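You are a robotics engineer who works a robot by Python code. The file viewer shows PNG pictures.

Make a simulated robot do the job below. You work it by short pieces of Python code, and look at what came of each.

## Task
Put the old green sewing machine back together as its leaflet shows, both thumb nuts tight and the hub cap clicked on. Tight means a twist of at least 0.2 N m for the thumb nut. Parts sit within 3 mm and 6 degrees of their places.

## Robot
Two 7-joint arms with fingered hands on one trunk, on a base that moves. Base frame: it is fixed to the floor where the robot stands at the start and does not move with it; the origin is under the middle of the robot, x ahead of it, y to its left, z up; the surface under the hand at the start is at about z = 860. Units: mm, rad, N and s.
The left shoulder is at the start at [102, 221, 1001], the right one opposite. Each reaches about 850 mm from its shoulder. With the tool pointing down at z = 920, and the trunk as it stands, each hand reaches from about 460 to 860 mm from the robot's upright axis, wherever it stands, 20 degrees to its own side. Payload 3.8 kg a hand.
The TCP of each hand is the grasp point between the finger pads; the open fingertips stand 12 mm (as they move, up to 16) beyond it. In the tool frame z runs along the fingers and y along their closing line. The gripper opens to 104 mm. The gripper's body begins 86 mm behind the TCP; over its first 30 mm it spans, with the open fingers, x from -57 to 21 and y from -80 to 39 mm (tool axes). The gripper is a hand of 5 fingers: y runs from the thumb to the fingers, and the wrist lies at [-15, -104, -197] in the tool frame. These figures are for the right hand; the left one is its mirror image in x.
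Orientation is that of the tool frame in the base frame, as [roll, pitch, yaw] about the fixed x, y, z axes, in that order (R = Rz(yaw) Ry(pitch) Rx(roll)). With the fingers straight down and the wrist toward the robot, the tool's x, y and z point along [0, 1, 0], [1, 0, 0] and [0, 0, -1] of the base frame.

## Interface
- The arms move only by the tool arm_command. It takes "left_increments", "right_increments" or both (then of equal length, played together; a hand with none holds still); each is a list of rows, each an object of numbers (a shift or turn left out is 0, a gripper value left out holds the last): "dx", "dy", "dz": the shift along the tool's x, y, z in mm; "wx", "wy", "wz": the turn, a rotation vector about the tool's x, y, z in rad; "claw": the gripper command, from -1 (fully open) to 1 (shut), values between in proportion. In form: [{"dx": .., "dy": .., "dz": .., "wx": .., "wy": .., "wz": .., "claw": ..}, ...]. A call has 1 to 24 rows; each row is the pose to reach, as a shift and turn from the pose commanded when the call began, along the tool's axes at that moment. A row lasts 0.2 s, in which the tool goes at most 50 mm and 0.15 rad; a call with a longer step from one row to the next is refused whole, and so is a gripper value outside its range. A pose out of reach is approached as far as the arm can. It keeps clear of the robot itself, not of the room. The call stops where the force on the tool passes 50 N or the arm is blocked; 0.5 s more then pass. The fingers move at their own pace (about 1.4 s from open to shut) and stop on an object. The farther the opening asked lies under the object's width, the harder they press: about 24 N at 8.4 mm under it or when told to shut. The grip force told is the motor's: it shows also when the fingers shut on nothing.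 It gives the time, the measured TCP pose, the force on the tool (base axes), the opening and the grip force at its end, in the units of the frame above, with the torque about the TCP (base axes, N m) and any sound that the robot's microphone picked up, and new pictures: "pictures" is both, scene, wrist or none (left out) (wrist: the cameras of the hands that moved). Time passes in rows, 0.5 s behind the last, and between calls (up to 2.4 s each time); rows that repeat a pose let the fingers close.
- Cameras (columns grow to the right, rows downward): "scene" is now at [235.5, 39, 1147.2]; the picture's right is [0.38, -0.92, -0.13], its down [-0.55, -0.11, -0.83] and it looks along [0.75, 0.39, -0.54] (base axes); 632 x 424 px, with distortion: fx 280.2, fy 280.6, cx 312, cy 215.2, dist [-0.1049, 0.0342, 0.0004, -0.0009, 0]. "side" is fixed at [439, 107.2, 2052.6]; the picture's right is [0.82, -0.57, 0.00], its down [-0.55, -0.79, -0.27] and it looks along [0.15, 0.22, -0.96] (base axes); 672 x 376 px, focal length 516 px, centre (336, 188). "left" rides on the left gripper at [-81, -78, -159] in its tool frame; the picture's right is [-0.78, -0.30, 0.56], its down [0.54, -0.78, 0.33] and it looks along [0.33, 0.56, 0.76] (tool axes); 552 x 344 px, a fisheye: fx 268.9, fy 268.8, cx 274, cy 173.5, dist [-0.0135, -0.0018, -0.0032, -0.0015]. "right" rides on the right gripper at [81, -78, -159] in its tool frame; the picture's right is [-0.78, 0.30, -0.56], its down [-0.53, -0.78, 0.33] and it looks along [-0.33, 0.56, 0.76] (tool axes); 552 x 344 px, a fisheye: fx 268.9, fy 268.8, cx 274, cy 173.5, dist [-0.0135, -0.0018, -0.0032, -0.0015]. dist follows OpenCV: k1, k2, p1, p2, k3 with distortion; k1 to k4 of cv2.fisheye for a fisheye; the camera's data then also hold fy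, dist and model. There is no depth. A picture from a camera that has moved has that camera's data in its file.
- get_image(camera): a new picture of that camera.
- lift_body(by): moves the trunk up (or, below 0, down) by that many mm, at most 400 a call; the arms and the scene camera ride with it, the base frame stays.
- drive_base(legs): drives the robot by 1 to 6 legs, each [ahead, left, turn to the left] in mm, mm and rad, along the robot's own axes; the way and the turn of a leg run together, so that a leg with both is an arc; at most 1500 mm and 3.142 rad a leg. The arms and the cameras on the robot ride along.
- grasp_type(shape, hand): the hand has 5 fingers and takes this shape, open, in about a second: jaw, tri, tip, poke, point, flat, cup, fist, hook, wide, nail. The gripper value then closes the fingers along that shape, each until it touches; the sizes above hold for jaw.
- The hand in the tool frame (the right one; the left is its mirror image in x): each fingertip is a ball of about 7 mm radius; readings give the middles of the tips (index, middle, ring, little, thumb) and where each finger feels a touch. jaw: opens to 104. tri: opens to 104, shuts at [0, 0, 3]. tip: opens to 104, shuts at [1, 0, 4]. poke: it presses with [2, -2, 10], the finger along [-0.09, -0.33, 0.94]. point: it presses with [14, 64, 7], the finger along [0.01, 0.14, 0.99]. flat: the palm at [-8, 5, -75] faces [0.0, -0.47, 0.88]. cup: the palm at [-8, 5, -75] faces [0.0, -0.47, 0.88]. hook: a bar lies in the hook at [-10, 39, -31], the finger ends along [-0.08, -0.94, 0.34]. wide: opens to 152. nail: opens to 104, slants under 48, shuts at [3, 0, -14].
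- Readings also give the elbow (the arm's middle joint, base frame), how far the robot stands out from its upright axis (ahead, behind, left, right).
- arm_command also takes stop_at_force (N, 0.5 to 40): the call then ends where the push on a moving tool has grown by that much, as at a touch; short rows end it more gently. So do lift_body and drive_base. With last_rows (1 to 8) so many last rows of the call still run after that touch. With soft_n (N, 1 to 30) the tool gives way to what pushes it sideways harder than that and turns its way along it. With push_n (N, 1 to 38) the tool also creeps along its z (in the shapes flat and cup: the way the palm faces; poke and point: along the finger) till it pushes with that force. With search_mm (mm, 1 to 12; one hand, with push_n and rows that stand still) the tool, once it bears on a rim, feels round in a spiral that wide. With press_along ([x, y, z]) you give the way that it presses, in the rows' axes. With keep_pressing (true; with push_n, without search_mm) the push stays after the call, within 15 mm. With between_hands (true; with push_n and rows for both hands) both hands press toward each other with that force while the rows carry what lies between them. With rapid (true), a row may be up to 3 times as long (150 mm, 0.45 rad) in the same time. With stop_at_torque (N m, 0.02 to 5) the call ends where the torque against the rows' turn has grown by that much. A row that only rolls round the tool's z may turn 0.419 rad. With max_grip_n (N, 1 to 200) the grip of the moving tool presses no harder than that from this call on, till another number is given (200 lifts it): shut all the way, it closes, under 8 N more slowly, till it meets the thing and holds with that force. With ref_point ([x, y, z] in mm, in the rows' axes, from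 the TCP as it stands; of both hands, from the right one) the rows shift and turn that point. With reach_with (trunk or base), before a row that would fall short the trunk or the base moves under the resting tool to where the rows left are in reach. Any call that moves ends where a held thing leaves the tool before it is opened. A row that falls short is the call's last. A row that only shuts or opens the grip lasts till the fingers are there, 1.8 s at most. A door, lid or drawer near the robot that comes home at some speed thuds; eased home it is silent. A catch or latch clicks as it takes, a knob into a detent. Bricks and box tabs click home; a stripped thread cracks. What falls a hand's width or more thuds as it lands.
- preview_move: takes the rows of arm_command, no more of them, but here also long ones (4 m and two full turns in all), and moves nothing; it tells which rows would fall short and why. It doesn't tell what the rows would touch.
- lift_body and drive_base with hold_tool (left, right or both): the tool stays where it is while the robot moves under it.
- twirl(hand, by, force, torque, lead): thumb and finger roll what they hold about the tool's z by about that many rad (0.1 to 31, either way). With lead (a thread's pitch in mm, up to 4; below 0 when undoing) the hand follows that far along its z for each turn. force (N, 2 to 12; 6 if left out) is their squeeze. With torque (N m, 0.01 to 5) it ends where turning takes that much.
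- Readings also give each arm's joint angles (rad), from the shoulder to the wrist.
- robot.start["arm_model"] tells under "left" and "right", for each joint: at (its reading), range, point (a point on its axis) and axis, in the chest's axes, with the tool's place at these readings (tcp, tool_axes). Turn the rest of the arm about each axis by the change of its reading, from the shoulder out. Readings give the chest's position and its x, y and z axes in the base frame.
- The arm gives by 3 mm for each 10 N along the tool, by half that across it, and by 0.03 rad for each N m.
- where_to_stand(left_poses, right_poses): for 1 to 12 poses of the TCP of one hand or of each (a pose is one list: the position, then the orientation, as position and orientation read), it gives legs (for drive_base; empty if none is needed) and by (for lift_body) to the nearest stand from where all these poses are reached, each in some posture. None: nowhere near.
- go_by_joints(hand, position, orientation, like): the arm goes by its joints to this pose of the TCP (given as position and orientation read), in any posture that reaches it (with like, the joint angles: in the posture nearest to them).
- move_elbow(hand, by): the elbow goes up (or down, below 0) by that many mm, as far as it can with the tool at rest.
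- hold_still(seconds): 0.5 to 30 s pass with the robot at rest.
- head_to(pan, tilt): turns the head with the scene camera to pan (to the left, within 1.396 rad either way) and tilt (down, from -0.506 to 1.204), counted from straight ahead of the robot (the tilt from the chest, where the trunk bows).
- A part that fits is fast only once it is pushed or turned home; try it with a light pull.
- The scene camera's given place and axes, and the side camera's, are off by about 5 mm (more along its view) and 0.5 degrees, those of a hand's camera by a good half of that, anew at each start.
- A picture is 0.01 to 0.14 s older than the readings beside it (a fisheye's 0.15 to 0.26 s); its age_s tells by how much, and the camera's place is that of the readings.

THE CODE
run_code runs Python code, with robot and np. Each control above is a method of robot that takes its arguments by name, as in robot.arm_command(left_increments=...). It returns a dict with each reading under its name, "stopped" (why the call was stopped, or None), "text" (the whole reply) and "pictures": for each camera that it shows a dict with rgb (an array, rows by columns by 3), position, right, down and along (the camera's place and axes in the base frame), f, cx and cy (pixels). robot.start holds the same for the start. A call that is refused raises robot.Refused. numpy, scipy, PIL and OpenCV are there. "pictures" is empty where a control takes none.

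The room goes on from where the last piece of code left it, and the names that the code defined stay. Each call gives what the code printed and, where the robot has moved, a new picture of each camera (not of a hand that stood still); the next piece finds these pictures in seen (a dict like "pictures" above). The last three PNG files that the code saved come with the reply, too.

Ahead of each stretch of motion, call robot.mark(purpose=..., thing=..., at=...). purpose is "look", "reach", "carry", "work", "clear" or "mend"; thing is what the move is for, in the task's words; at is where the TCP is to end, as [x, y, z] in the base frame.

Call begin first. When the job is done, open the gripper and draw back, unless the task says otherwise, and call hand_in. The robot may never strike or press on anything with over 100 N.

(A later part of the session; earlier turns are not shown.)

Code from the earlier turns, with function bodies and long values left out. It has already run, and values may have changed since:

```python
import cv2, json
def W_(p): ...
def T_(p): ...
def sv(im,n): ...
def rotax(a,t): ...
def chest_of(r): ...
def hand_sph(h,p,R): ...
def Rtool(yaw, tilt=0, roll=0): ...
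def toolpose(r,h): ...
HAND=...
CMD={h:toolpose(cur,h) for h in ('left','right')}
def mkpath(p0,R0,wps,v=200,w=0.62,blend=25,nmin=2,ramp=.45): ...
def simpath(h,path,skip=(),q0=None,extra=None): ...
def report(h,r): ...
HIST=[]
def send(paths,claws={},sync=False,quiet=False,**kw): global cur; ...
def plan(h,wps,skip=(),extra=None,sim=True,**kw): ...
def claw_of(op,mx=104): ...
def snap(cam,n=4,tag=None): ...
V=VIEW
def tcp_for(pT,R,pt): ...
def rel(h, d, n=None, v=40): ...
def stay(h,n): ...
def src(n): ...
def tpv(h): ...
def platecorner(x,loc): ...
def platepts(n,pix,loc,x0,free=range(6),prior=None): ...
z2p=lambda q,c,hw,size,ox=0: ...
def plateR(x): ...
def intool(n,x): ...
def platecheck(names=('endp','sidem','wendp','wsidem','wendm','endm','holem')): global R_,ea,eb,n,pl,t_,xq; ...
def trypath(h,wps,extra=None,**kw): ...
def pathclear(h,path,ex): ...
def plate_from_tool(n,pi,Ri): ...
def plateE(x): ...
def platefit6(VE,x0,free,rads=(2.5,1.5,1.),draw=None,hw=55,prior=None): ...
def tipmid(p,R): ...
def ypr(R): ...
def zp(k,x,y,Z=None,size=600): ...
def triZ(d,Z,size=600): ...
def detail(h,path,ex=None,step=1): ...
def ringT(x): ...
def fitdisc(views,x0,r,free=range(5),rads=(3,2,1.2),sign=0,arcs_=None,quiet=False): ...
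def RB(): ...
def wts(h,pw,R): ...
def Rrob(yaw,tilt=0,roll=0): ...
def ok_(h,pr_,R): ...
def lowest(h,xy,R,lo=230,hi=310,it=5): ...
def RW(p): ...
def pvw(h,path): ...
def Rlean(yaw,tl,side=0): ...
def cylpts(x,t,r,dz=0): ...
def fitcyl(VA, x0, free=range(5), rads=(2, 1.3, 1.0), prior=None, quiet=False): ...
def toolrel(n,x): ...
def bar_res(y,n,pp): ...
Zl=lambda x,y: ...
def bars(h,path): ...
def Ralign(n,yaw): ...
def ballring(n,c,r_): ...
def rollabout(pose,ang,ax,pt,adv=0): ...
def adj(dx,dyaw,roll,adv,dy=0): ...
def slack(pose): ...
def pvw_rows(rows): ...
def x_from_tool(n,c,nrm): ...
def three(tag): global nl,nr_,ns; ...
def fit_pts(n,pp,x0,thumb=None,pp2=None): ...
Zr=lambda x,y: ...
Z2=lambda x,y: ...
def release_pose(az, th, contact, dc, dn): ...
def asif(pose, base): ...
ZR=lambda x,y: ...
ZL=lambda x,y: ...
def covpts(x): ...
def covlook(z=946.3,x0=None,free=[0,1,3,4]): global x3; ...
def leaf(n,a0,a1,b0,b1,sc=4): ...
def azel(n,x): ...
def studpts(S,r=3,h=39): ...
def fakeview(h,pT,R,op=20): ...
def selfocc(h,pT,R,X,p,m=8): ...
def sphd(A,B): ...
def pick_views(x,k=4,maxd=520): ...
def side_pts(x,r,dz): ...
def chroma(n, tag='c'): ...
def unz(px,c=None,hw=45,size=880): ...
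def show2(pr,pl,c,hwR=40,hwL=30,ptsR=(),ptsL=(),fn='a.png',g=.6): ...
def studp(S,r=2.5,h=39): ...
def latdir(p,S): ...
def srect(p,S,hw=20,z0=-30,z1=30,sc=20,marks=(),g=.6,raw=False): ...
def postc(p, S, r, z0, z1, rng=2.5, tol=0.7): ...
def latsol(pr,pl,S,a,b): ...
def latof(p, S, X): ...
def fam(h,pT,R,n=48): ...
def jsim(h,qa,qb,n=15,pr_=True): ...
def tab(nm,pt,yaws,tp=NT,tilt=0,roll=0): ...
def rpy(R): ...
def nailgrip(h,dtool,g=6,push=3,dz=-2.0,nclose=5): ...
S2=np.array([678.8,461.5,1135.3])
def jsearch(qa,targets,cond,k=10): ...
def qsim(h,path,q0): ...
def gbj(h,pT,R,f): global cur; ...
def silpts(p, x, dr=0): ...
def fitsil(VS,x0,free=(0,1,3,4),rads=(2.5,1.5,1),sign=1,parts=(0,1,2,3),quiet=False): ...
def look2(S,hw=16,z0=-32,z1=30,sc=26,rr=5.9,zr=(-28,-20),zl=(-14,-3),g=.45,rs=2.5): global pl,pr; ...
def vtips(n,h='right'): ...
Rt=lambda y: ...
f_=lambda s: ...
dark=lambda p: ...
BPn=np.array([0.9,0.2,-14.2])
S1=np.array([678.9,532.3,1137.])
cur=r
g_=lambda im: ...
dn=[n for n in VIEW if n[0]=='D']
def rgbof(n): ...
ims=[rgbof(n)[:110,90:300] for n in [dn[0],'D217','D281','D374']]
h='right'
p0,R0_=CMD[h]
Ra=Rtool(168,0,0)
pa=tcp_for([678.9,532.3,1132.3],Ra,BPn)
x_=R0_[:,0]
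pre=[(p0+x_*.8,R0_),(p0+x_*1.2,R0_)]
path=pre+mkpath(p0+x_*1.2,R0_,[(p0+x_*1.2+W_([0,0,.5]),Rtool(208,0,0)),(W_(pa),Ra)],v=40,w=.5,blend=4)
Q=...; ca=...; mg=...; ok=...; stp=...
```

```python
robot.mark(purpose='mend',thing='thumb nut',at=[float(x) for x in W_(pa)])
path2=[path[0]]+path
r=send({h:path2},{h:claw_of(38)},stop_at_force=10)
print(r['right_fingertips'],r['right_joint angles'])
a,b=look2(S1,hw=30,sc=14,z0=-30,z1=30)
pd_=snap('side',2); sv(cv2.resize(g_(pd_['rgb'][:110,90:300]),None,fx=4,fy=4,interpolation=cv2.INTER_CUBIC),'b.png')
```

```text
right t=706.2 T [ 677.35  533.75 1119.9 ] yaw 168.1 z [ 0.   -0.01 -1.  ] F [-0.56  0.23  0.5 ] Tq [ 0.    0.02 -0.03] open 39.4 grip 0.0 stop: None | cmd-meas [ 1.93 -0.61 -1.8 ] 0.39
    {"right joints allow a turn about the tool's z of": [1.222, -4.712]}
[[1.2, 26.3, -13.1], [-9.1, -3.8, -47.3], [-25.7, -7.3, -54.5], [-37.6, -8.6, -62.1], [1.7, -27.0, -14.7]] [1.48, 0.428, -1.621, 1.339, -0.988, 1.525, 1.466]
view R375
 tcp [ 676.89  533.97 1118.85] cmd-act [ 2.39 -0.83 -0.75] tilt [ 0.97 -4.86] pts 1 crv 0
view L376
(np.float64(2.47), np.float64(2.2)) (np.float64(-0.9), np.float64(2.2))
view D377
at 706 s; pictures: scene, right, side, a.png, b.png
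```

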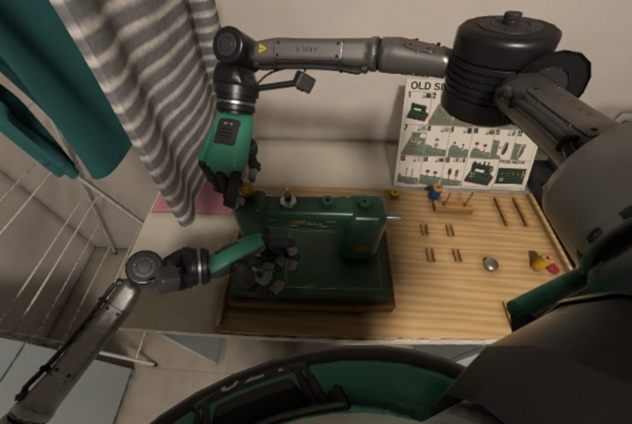

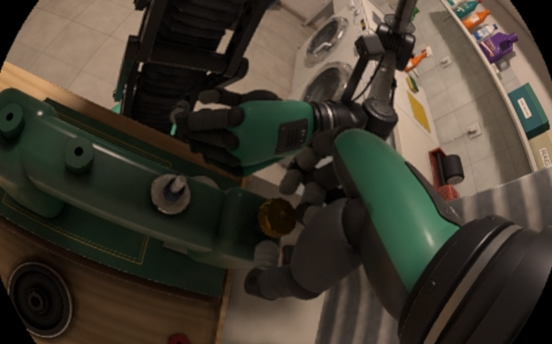

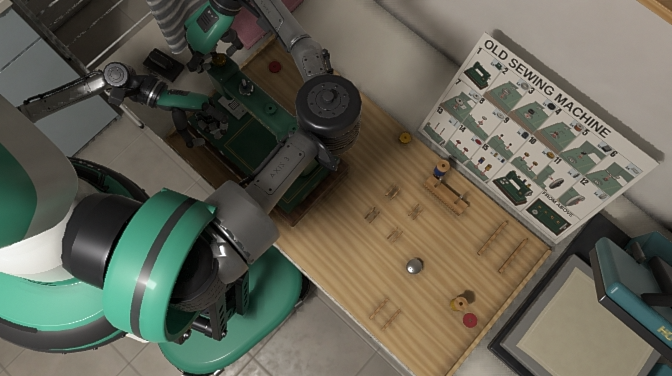

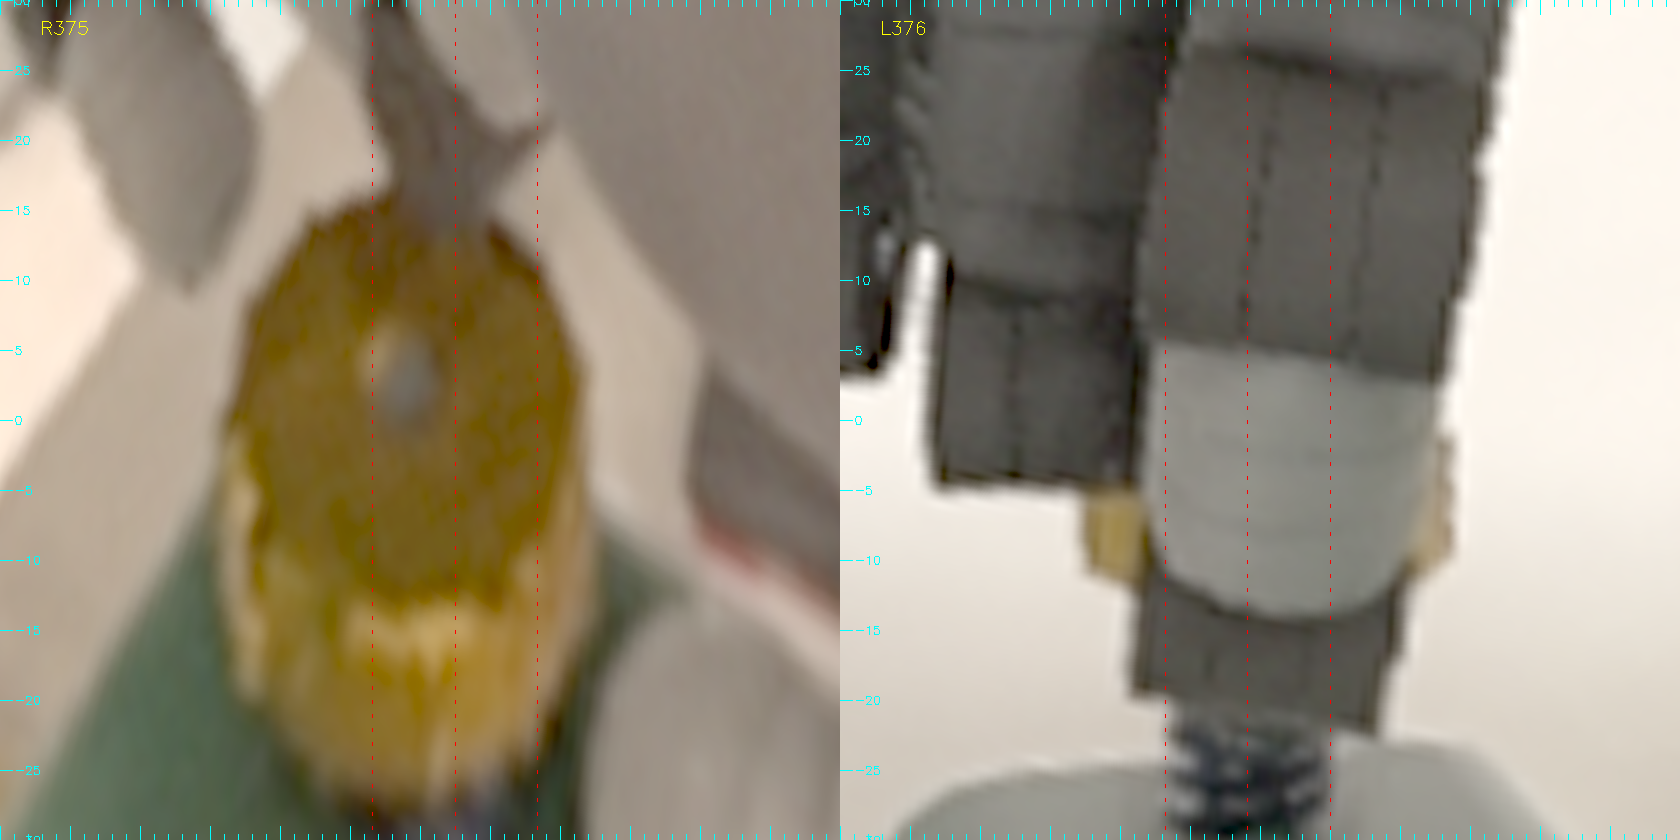

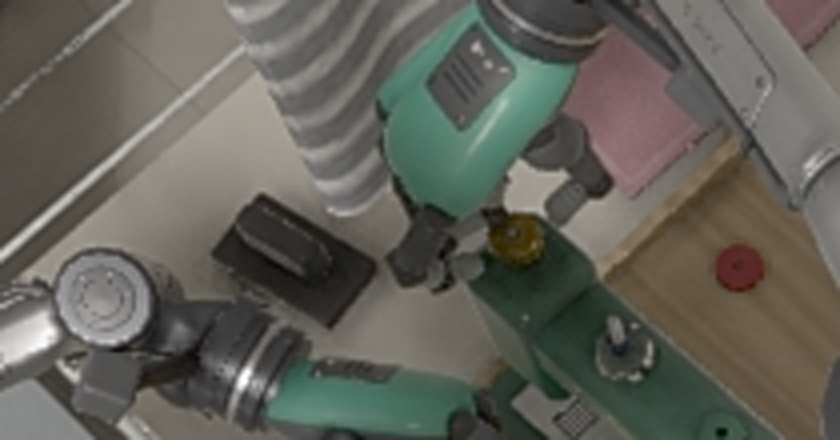

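```python
robot.mark(purpose='work',thing='thumb nut',at=[float(x) for x in CMD[h][0]])
r=send({h:rel(h,[0,0,-.5],n=1)*4},{h:1.0},max_grip_n=16)
print(r['right_fingertips'],r.get('right_mean force'))
a,b=look2(S1,hw=30,sc=14,z0=-30,z1=30)
```

```text
right t=708.2 T [ 679.17  533.64 1118.7 ] yaw 168.2 z [ 0.   -0.01 -1.  ] F [-0.01  0.41  0.2 ] Tq [0.03 0.03 0.03] open 18.8 grip 16.1 stop: None | cmd-meas [ 0.11 -0.5  -1.1 ] 0.43
    {'left_mean force': [0.17, -0.03, 0.11], 'right_mean force': [-0.02, -0.2, 0.35], 'right_touch': [[3.0, 11.5, -14.1], None, None, None, [2.3, -12.7, -14.8]], "right joints allow a turn about the tool's z of": [1.222, -4.712]}
[[3.4, 16.0, -13.4], [-8.1, -3.9, -55.8], [-25.1, -6.7, -62.3], [-36.8, -6.5, -68.3], [2.2, -18.1, -15.4]] [-0.02, -0.2, 0.35]
view R378
 tcp [ 677.61  534.03 1118.54] cmd-act [ 1.67 -0.89 -0.94] tilt [-0.18 -4.95] pts 2 crv 0
view L379
(np.float64(2.47), np.float64(2.6)) (np.float64(-1.95), np.float64(2.9))
at 708 s; pictures: scene, right, side, a.png
```

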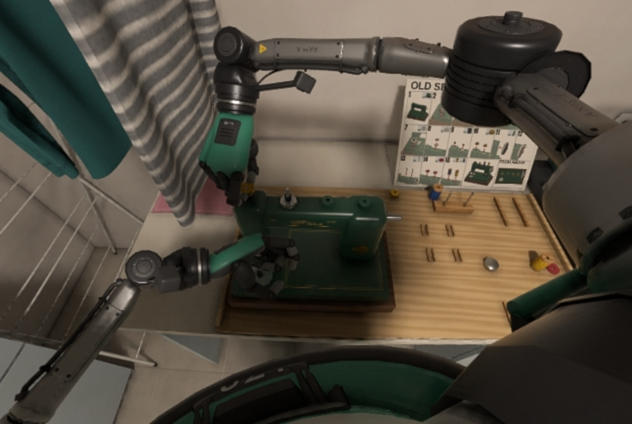

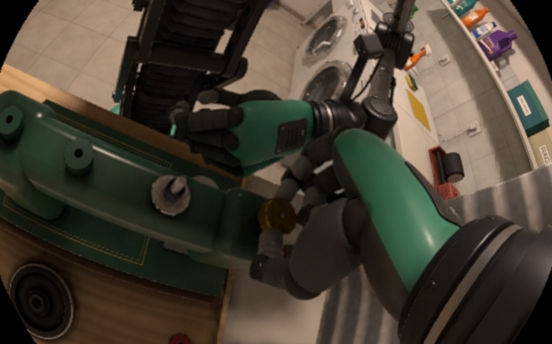

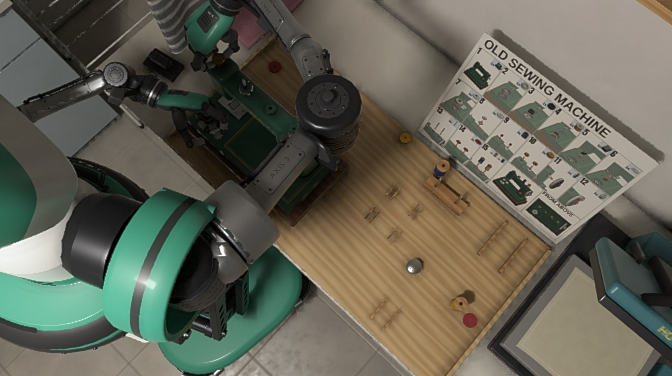

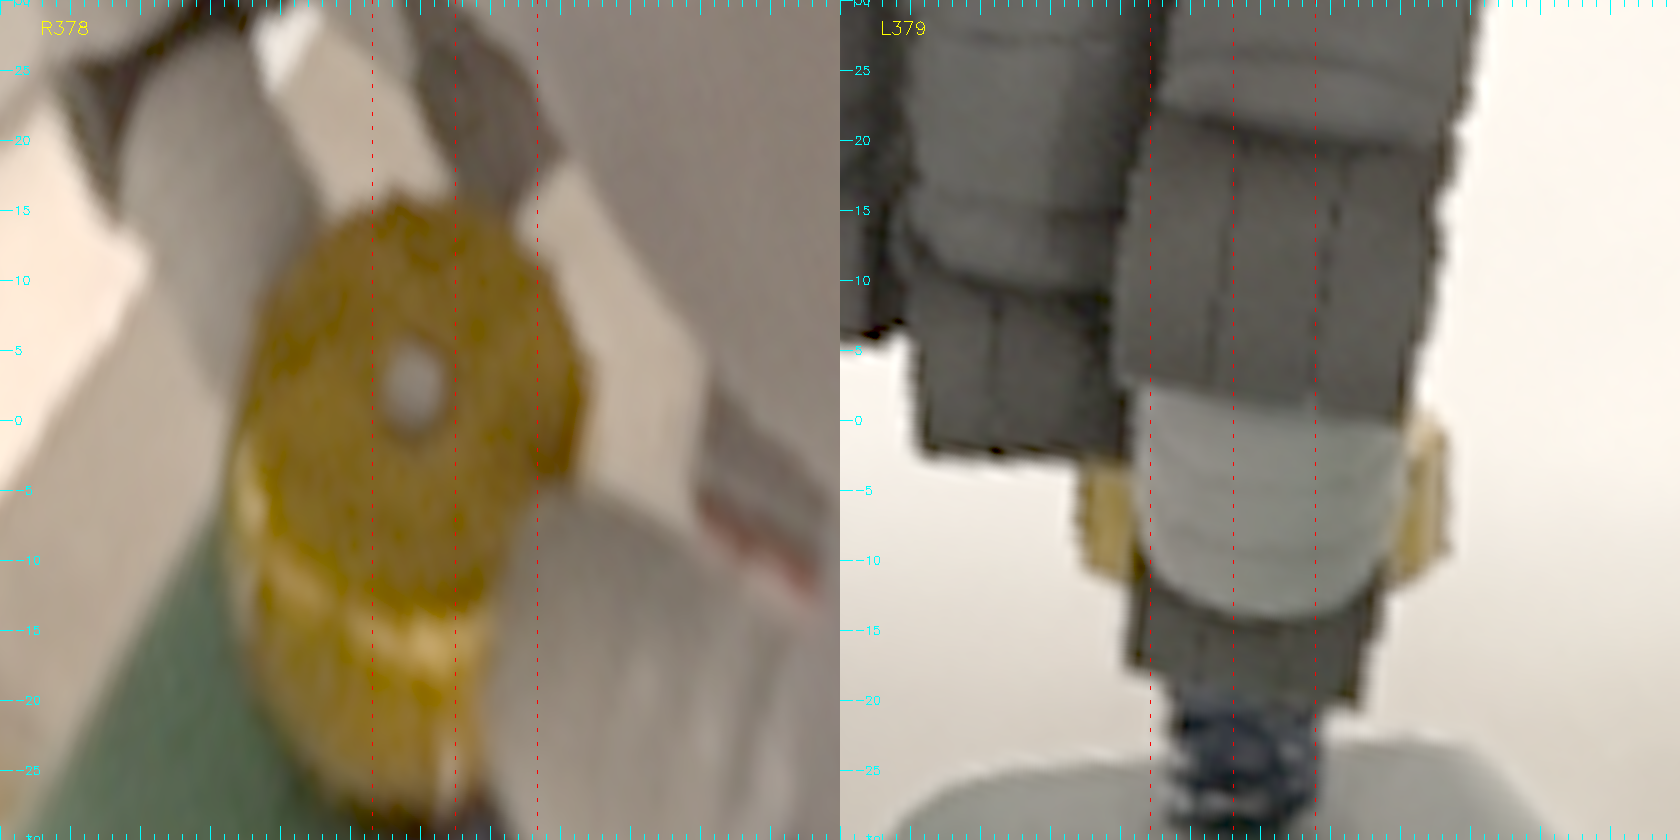

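```python
def turnpath(h,ang,step=.05,c=(1.1,-.6,-14)):
    p,R=CMD[h]; c=np.array(c,float); n=int(np.ceil(abs(ang)/step)); out=[]
    for i in range(1,n+1):
        Ri=R@rotax([0,0,1],ang*i/n); out.append((p+R@c-Ri@c,Ri))
    return out
y0=ypr(toolpose(cur,h)[1])[0]
r=send({h:turnpath(h,.45,.04)},stop_at_torque=.28)
print(r['right_fingertips'],r['right_torque'],y0,ypr(toolpose(cur,h)[1])[0])
a,b=look2(S1,hw=30,sc=14,z0=-30,z1=30)
```

```text
right t=711.9 T [ 678.06  533.28 1117.6 ] yaw 142.3 z [-0.01 -0.   -1.  ] F [-0.73 -3.22  0.7 ] Tq [0.01 0.03 0.08] open 17.6 grip 15.6 stop: None | cmd-meas [ 1.78 -0.1   0.  ] 0.44
    {'right_touch': [[3.3, 12.0, -15.0], None, None, None, [2.9, -13.0, -14.8]], "right joints allow a turn about the tool's z of": [0.873, -5.061]}
[[3.4, 16.0, -13.4], [-8.8, -2.6, -58.9], [-25.5, -5.0, -65.3], [-37.3, -6.5, -71.2], [3.1, -17.4, -14.5]] [0.0, 0.03, 0.08] 168.2 142.3
view R380
 tcp [ 677.39  533.69 1117.7 ] cmd-act [ 2.46 -0.51 -0.1 ] tilt [-4.54  0.09] pts 2 crv 0
view L381
(np.float64(1.0), np.float64(2.2)) (np.float64(-1.2), np.float64(3.15))
at 712 s; pictures: scene, right, side, a.png
```

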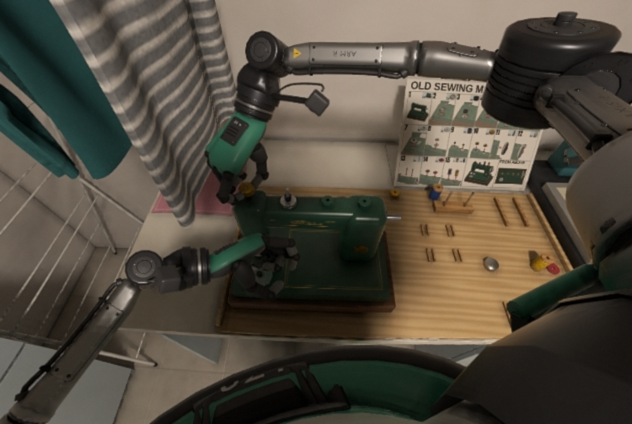

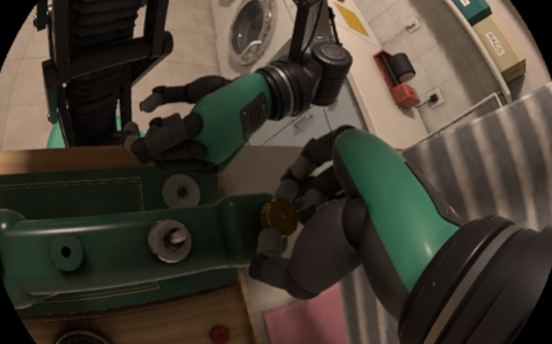

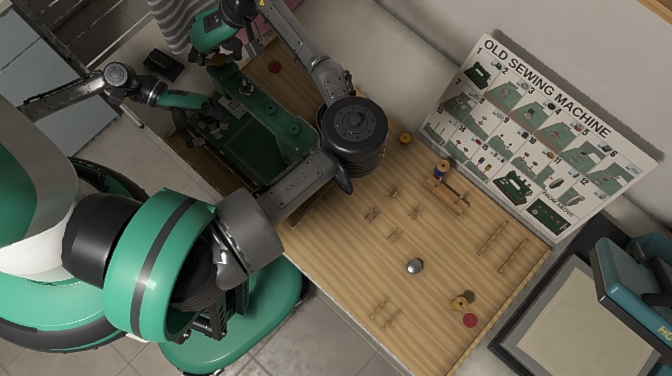

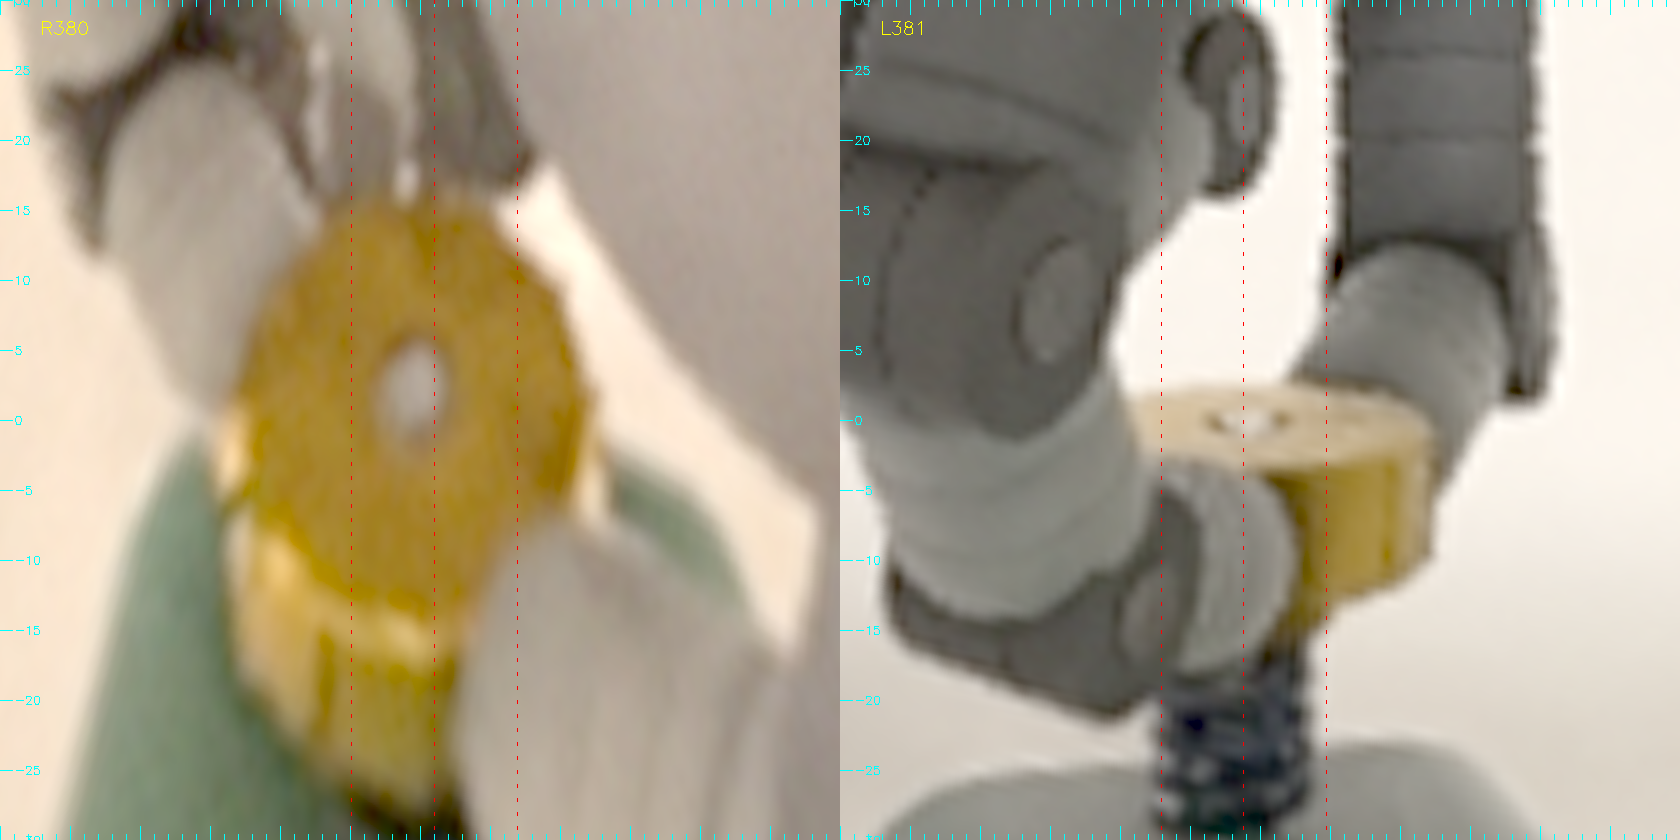

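```python
y0=ypr(toolpose(cur,h)[1])[0]
pth=turnpath(h,.6,.05); Q,ok,mg,ca,stp=qsim(h,pth,cur['right_joint angles']); print(Q[-1],ok,mg,ca)
r=send({h:pth},stop_at_torque=.22)
print(r['right_fingertips'],r['right_torque'],y0,ypr(toolpose(cur,h)[1])[0],r['right_joint angles'])
a,b=look2(S1,hw=30,sc=14,z0=-30,z1=30)
```

```text
[ 1.56  0.77 -1.74  1.84 -1.28  0.83  2.56] True 0.4445286955592418 159.6
right t=714.7 T [ 672.53  531.05 1117.2 ] yaw 108.2 z [-0.01 -0.   -1.  ] F [-8.6  -7.17 -0.2 ] Tq [ 0.12 -0.1   0.12] open 14.5 grip 16.0 stop: None | cmd-meas [7.97 1.8  0.4 ] 0.56
    {'right_touch': [[1.0, 10.0, -14.2], None, None, None, [3.1, -10.5, -16.3]], "right joints allow a turn about the tool's z of": [0.175, -5.76]}
[[3.5, 13.3, -14.0], [-8.8, -2.6, -58.9], [-25.5, -5.0, -65.3], [-37.3, -6.5, -71.2], [5.4, -14.8, -15.6]] [0.14, -0.07, 0.12] 142.3 108.2 [1.552, 0.777, -1.735, 1.843, -1.283, 0.836, 2.559]
view R382
 tcp [ 672.89  531.25 1117.22] cmd-act [-0.36 -0.2  -0.02] tilt [-5.8  -2.53] pts 1 crv 0
view L383
(np.float64(-1.45), np.float64(2.75)) (np.float64(-0.1), np.float64(2.9))
at 715 s; pictures: scene, right, side, a.png
```

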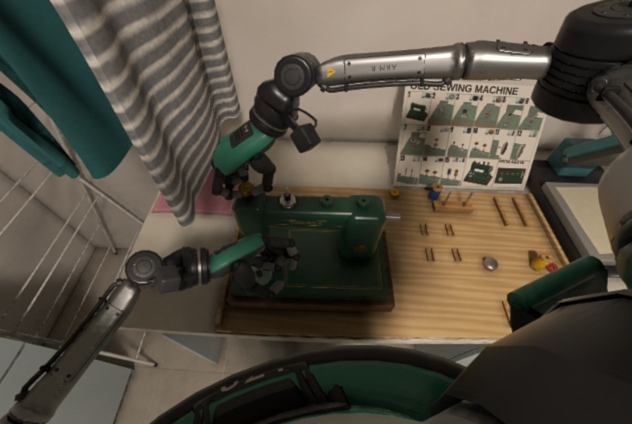

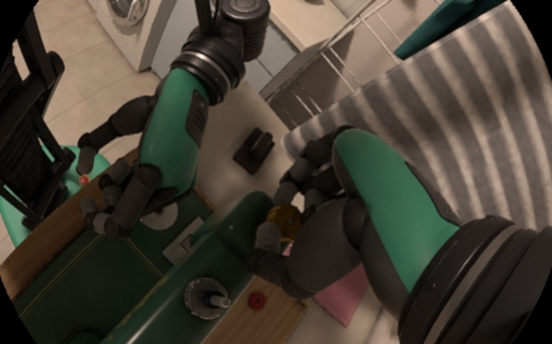

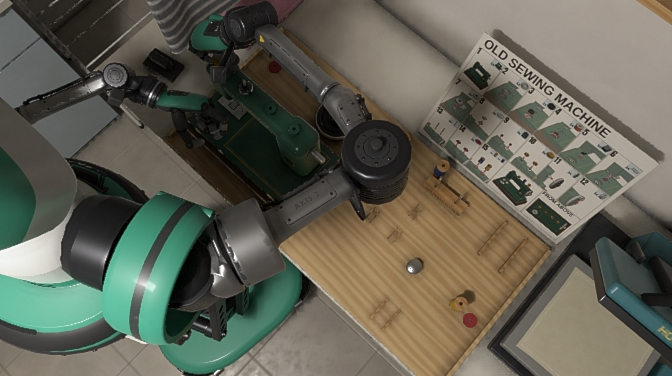

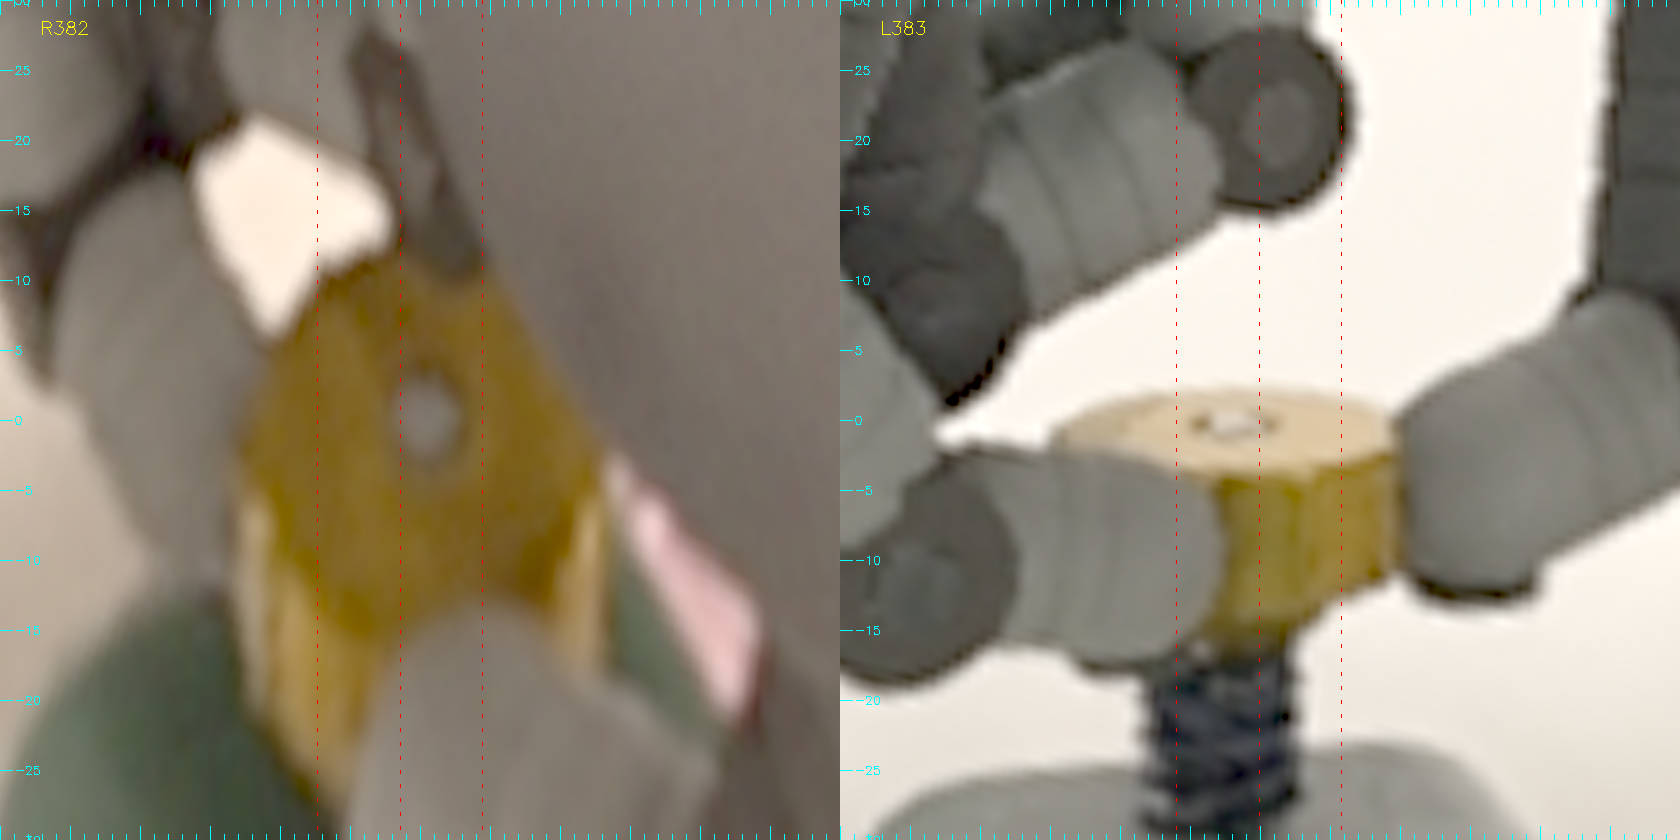

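```python
robot.mark(purpose='mend',thing='thumb nut',at=[float(x) for x in W_([679,532,1132])])
r=send({h:stay(h,1)},{h:claw_of(44)},sync=True,max_grip_n=200)
print(r['right_fingertips'],r['right_joint angles'])
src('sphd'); print(HAND)
print([ (x['right_shape'],x['right_opening'],x['right_fingertips']) for x in HIST if x.get('right_shape') not in ('nail',)][:40:3])
print(set(x.get('right_shape') for x in HIST),set(x.get('left_shape') for x in HIST))
```

```text
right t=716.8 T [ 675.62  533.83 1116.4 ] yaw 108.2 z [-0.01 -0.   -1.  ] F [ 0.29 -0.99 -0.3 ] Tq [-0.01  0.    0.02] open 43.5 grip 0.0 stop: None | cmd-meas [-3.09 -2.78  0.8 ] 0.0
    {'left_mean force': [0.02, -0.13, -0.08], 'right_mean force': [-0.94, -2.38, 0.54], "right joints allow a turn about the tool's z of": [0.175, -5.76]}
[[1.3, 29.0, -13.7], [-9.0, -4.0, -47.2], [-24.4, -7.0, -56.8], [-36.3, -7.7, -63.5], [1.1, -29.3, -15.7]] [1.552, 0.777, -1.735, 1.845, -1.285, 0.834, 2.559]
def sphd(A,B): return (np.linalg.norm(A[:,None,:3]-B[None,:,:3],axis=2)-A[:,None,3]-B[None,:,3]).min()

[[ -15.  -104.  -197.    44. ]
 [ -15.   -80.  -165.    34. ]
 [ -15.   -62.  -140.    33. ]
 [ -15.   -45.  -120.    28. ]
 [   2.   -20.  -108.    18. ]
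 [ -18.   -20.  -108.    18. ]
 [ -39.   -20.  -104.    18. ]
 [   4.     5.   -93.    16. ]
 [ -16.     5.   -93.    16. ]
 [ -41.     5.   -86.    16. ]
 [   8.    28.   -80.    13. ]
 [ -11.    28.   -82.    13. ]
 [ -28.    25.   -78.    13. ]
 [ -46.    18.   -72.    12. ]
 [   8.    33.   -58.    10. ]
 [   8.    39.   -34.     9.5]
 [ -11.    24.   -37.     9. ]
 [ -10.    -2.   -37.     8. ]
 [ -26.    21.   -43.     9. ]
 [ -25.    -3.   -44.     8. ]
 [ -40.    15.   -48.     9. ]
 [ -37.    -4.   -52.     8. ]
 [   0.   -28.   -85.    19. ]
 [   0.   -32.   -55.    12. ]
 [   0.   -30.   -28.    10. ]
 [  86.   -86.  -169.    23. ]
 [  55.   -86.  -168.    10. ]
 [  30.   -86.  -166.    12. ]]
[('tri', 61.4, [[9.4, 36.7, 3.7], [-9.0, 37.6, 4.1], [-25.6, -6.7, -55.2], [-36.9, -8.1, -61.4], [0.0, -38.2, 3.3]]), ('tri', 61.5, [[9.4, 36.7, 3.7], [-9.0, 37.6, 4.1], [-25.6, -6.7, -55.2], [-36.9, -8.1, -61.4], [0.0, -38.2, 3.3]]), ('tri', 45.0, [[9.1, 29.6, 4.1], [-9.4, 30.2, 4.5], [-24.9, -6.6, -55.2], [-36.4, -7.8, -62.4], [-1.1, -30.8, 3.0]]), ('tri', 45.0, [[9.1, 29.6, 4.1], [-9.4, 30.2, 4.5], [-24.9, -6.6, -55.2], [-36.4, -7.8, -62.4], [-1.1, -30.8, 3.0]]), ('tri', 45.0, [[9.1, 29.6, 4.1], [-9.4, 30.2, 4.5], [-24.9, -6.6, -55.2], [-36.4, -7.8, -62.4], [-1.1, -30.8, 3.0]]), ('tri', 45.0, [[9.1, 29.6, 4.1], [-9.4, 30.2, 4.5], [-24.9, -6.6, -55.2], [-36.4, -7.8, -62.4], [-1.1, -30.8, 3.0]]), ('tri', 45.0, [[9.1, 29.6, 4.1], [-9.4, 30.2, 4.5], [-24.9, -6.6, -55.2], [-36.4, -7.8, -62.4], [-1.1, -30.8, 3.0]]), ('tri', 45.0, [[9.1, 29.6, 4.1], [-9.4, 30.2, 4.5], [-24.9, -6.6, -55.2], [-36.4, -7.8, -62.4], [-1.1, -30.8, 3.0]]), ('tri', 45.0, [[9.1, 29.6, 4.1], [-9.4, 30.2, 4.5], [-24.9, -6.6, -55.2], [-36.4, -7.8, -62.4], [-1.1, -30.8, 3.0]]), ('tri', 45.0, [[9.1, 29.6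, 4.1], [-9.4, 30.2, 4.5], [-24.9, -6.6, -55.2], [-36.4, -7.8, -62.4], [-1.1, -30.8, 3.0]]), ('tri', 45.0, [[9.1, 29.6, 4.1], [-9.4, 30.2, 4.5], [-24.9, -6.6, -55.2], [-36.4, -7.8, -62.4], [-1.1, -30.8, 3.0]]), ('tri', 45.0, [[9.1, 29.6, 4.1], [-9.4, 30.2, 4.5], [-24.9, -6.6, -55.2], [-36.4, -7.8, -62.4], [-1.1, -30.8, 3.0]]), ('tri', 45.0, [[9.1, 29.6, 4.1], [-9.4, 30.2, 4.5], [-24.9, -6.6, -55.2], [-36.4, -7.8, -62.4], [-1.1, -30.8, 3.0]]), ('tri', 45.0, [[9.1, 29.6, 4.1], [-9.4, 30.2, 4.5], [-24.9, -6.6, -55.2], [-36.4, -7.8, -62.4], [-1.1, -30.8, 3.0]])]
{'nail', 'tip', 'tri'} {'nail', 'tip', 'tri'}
at 717 s; pictures: scene, right, side
```

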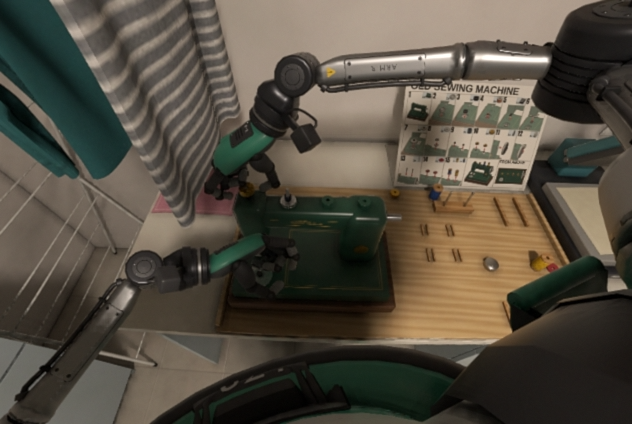

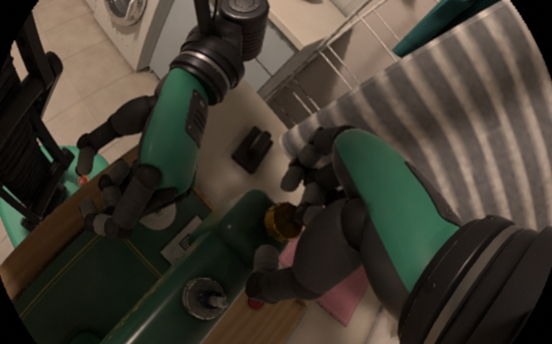

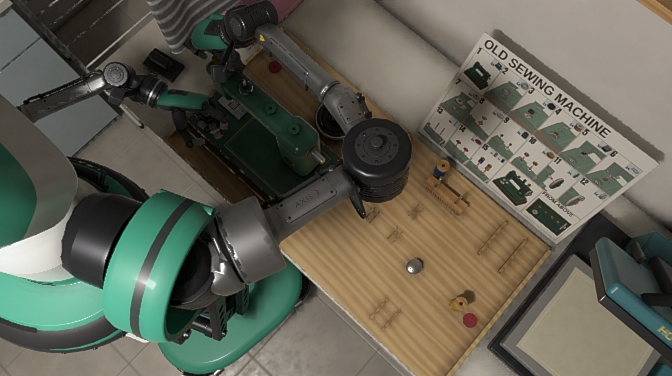

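```python
NTri=np.array([-1.6,1.0,3.7])
Ra=Rtool(170,0,0); pa=tcp_for([678.9,532.3,1131.5],Ra,NTri); print(pa)
path=plan(h,[(pa,Ra)],skip=('stud1','shirt'),v=60,w=.6)
LH=hand_sph('left',*CMD['left'])
trisph=np.array([[9,59,3,10],[-9,59,3,10],[9,62,-25,11],[-9,62,-25,11],[0,-60,2,10],[0,-58,-30,12.]])
print(sphd(np.c_[trisph[:,:3]@Ra.T+W_(pa),trisph[:,3]],LH))
r=send({h:path},stop_at_force=10)
r=robot.grasp_type(shape='tri',hand='right'); cur=r; HIST.append(r); report(h,r); print(r['right_fingertips'])
a,b=look2(S1,hw=30,sc=14,z0=-30,z1=30)
```

```text
[ 679.61  530.55 1135.2 ]
 sim right rows 12 ik True hand (28.9, 'head', 24, 0) arm (161.2, 'stud2', 11, 0) jmargin 0.44 elbow [ 670.  220. 1359.] q [ 1.5   0.44 -1.6   1.34 -0.98  1.57  1.45]
 preview: every row is in reach
22.649319759529178
right t=719.5 T [ 682.96  531.34 1136.3 ] yaw 169.6 z [ 0.01 -0.   -1.  ] F [ 0.47 -0.21  0.5 ] Tq [-0.02 -0.02 -0.03] open 43.5 grip 0.1 stop: None | cmd-meas [-3.35 -0.79 -1.1 ] 0.56
    {"right joints allow a turn about the tool's z of": [1.222, -4.712]}
right t=720.4 T [ 683.08  531.01 1136.2 ] yaw 169.5 z [ 0.01 -0.   -1.  ] F [ 0.53  0.08 -0.4 ] Tq [ 0.03 -0.01  0.02] open 96.8 grip 0.0 stop: None | cmd-meas [-3.48 -0.46 -1.  ] 0.64
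[[7.7, 56.2, 2.8], [-8.4, 55.0, 4.8], [-24.8, -7.1, -56.6], [-36.2, -7.6, -62.1], [1.2, -57.9, 1.9]]
view R384
 tcp [ 682.43  530.95 1136.13] cmd-act [-2.82 -0.4  -0.93] tilt [ 6.81 -1.59] pts 4 crv 0
view L385
(np.float64(-2.5), np.float64(3.5)) (np.float64(-1.03), np.float64(3.15))
at 721 s; pictures: scene, right, side, a.png
```

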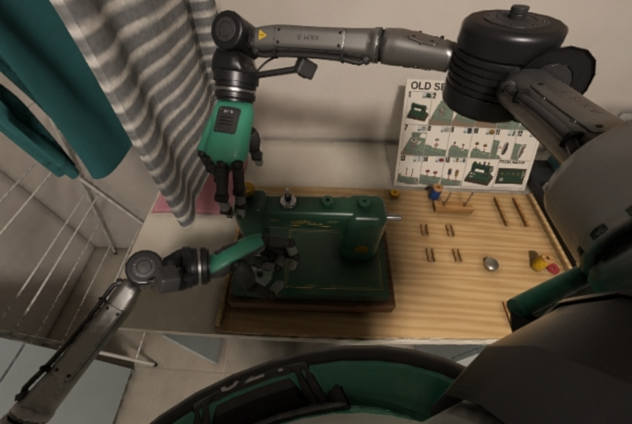

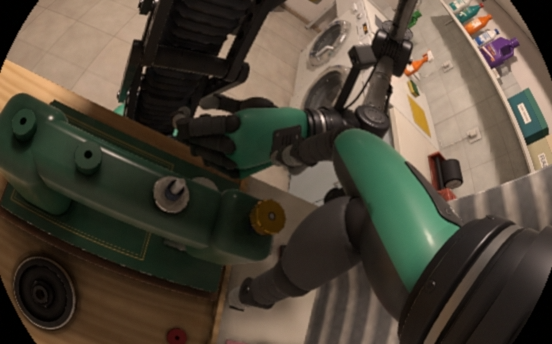

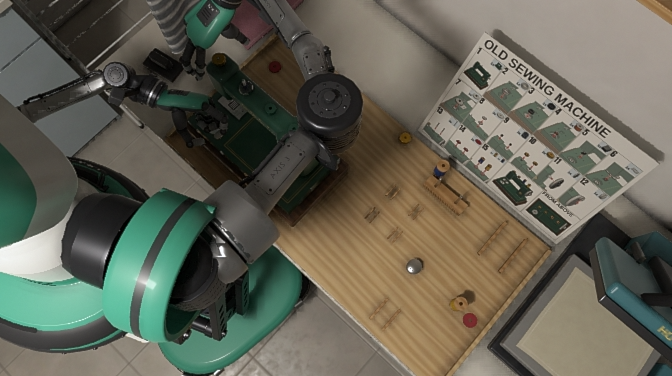

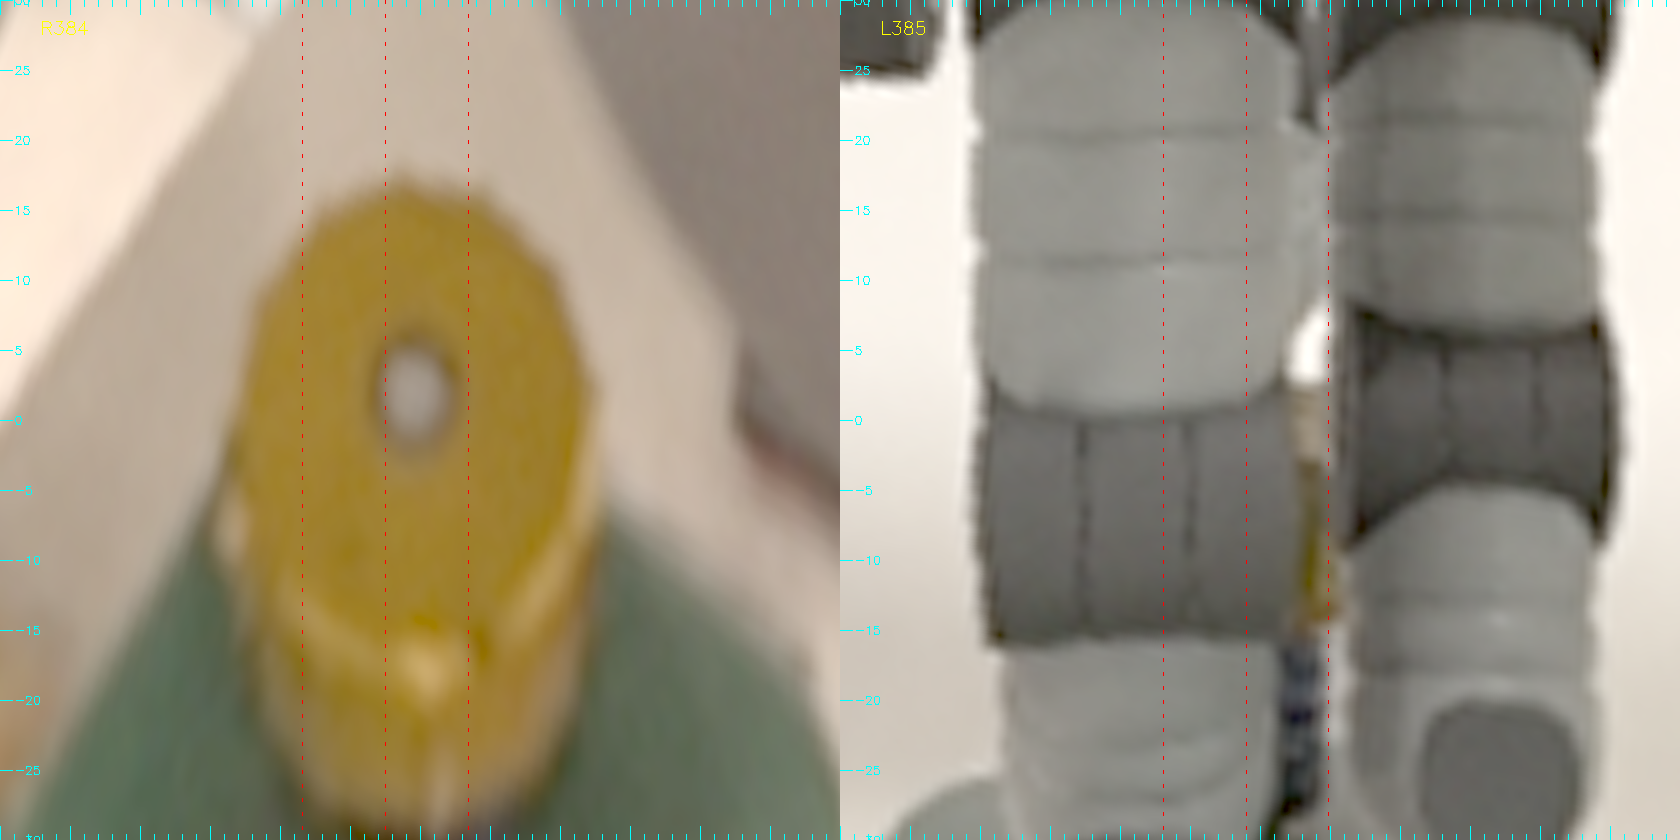

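```python
CMD[h]=(W_([682.6,531.0,1136.0]),Ra)
robot.mark(purpose='work',thing='thumb nut',at=[float(x) for x in W_([679,530.6,1135])])
pth=rel(h,[-3.5,-.35,-1.0],n=3)+rel(h,[-3.5,-.35,-1.0],n=1)*2
r=send({h:pth},{h:claw_of(33)}); print(r['right_fingertips'])
a,b=look2(S1,hw=30,sc=14,z0=-30,z1=30)
```

```text
right t=722.4 T [ 680.79  530.4  1134.7 ] yaw 169.5 z [ 0.01 -0.   -1.  ] F [-0.69  0.57  0.6 ] Tq [ 0.03 -0.01 -0.02] open 35.2 grip 0.1 stop: None | cmd-meas [-1.69  0.25  0.3 ] 0.64
    {'left_mean force': [-0.25, -0.03, 0.31], 'right_mean force': [-0.02, 0.02, 0.09], "right joints allow a turn about the tool's z of": [1.222, -4.712]}
[[8.5, 25.0, 3.5], [-9.1, 24.4, 3.3], [-24.8, -7.1, -56.6], [-36.2, -7.6, -62.1], [-0.2, -25.7, 3.6]]
view R386
 tcp [ 680.2   530.53 1135.63] cmd-act [-1.1   0.12 -0.63] tilt [ 7.42 -1.83] pts 4 crv 0
view L387
(np.float64(-1.05), np.float64(3.35)) (np.float64(2.47), np.float64(2.05))
at 722 s; pictures: scene, right, side, a.png
```

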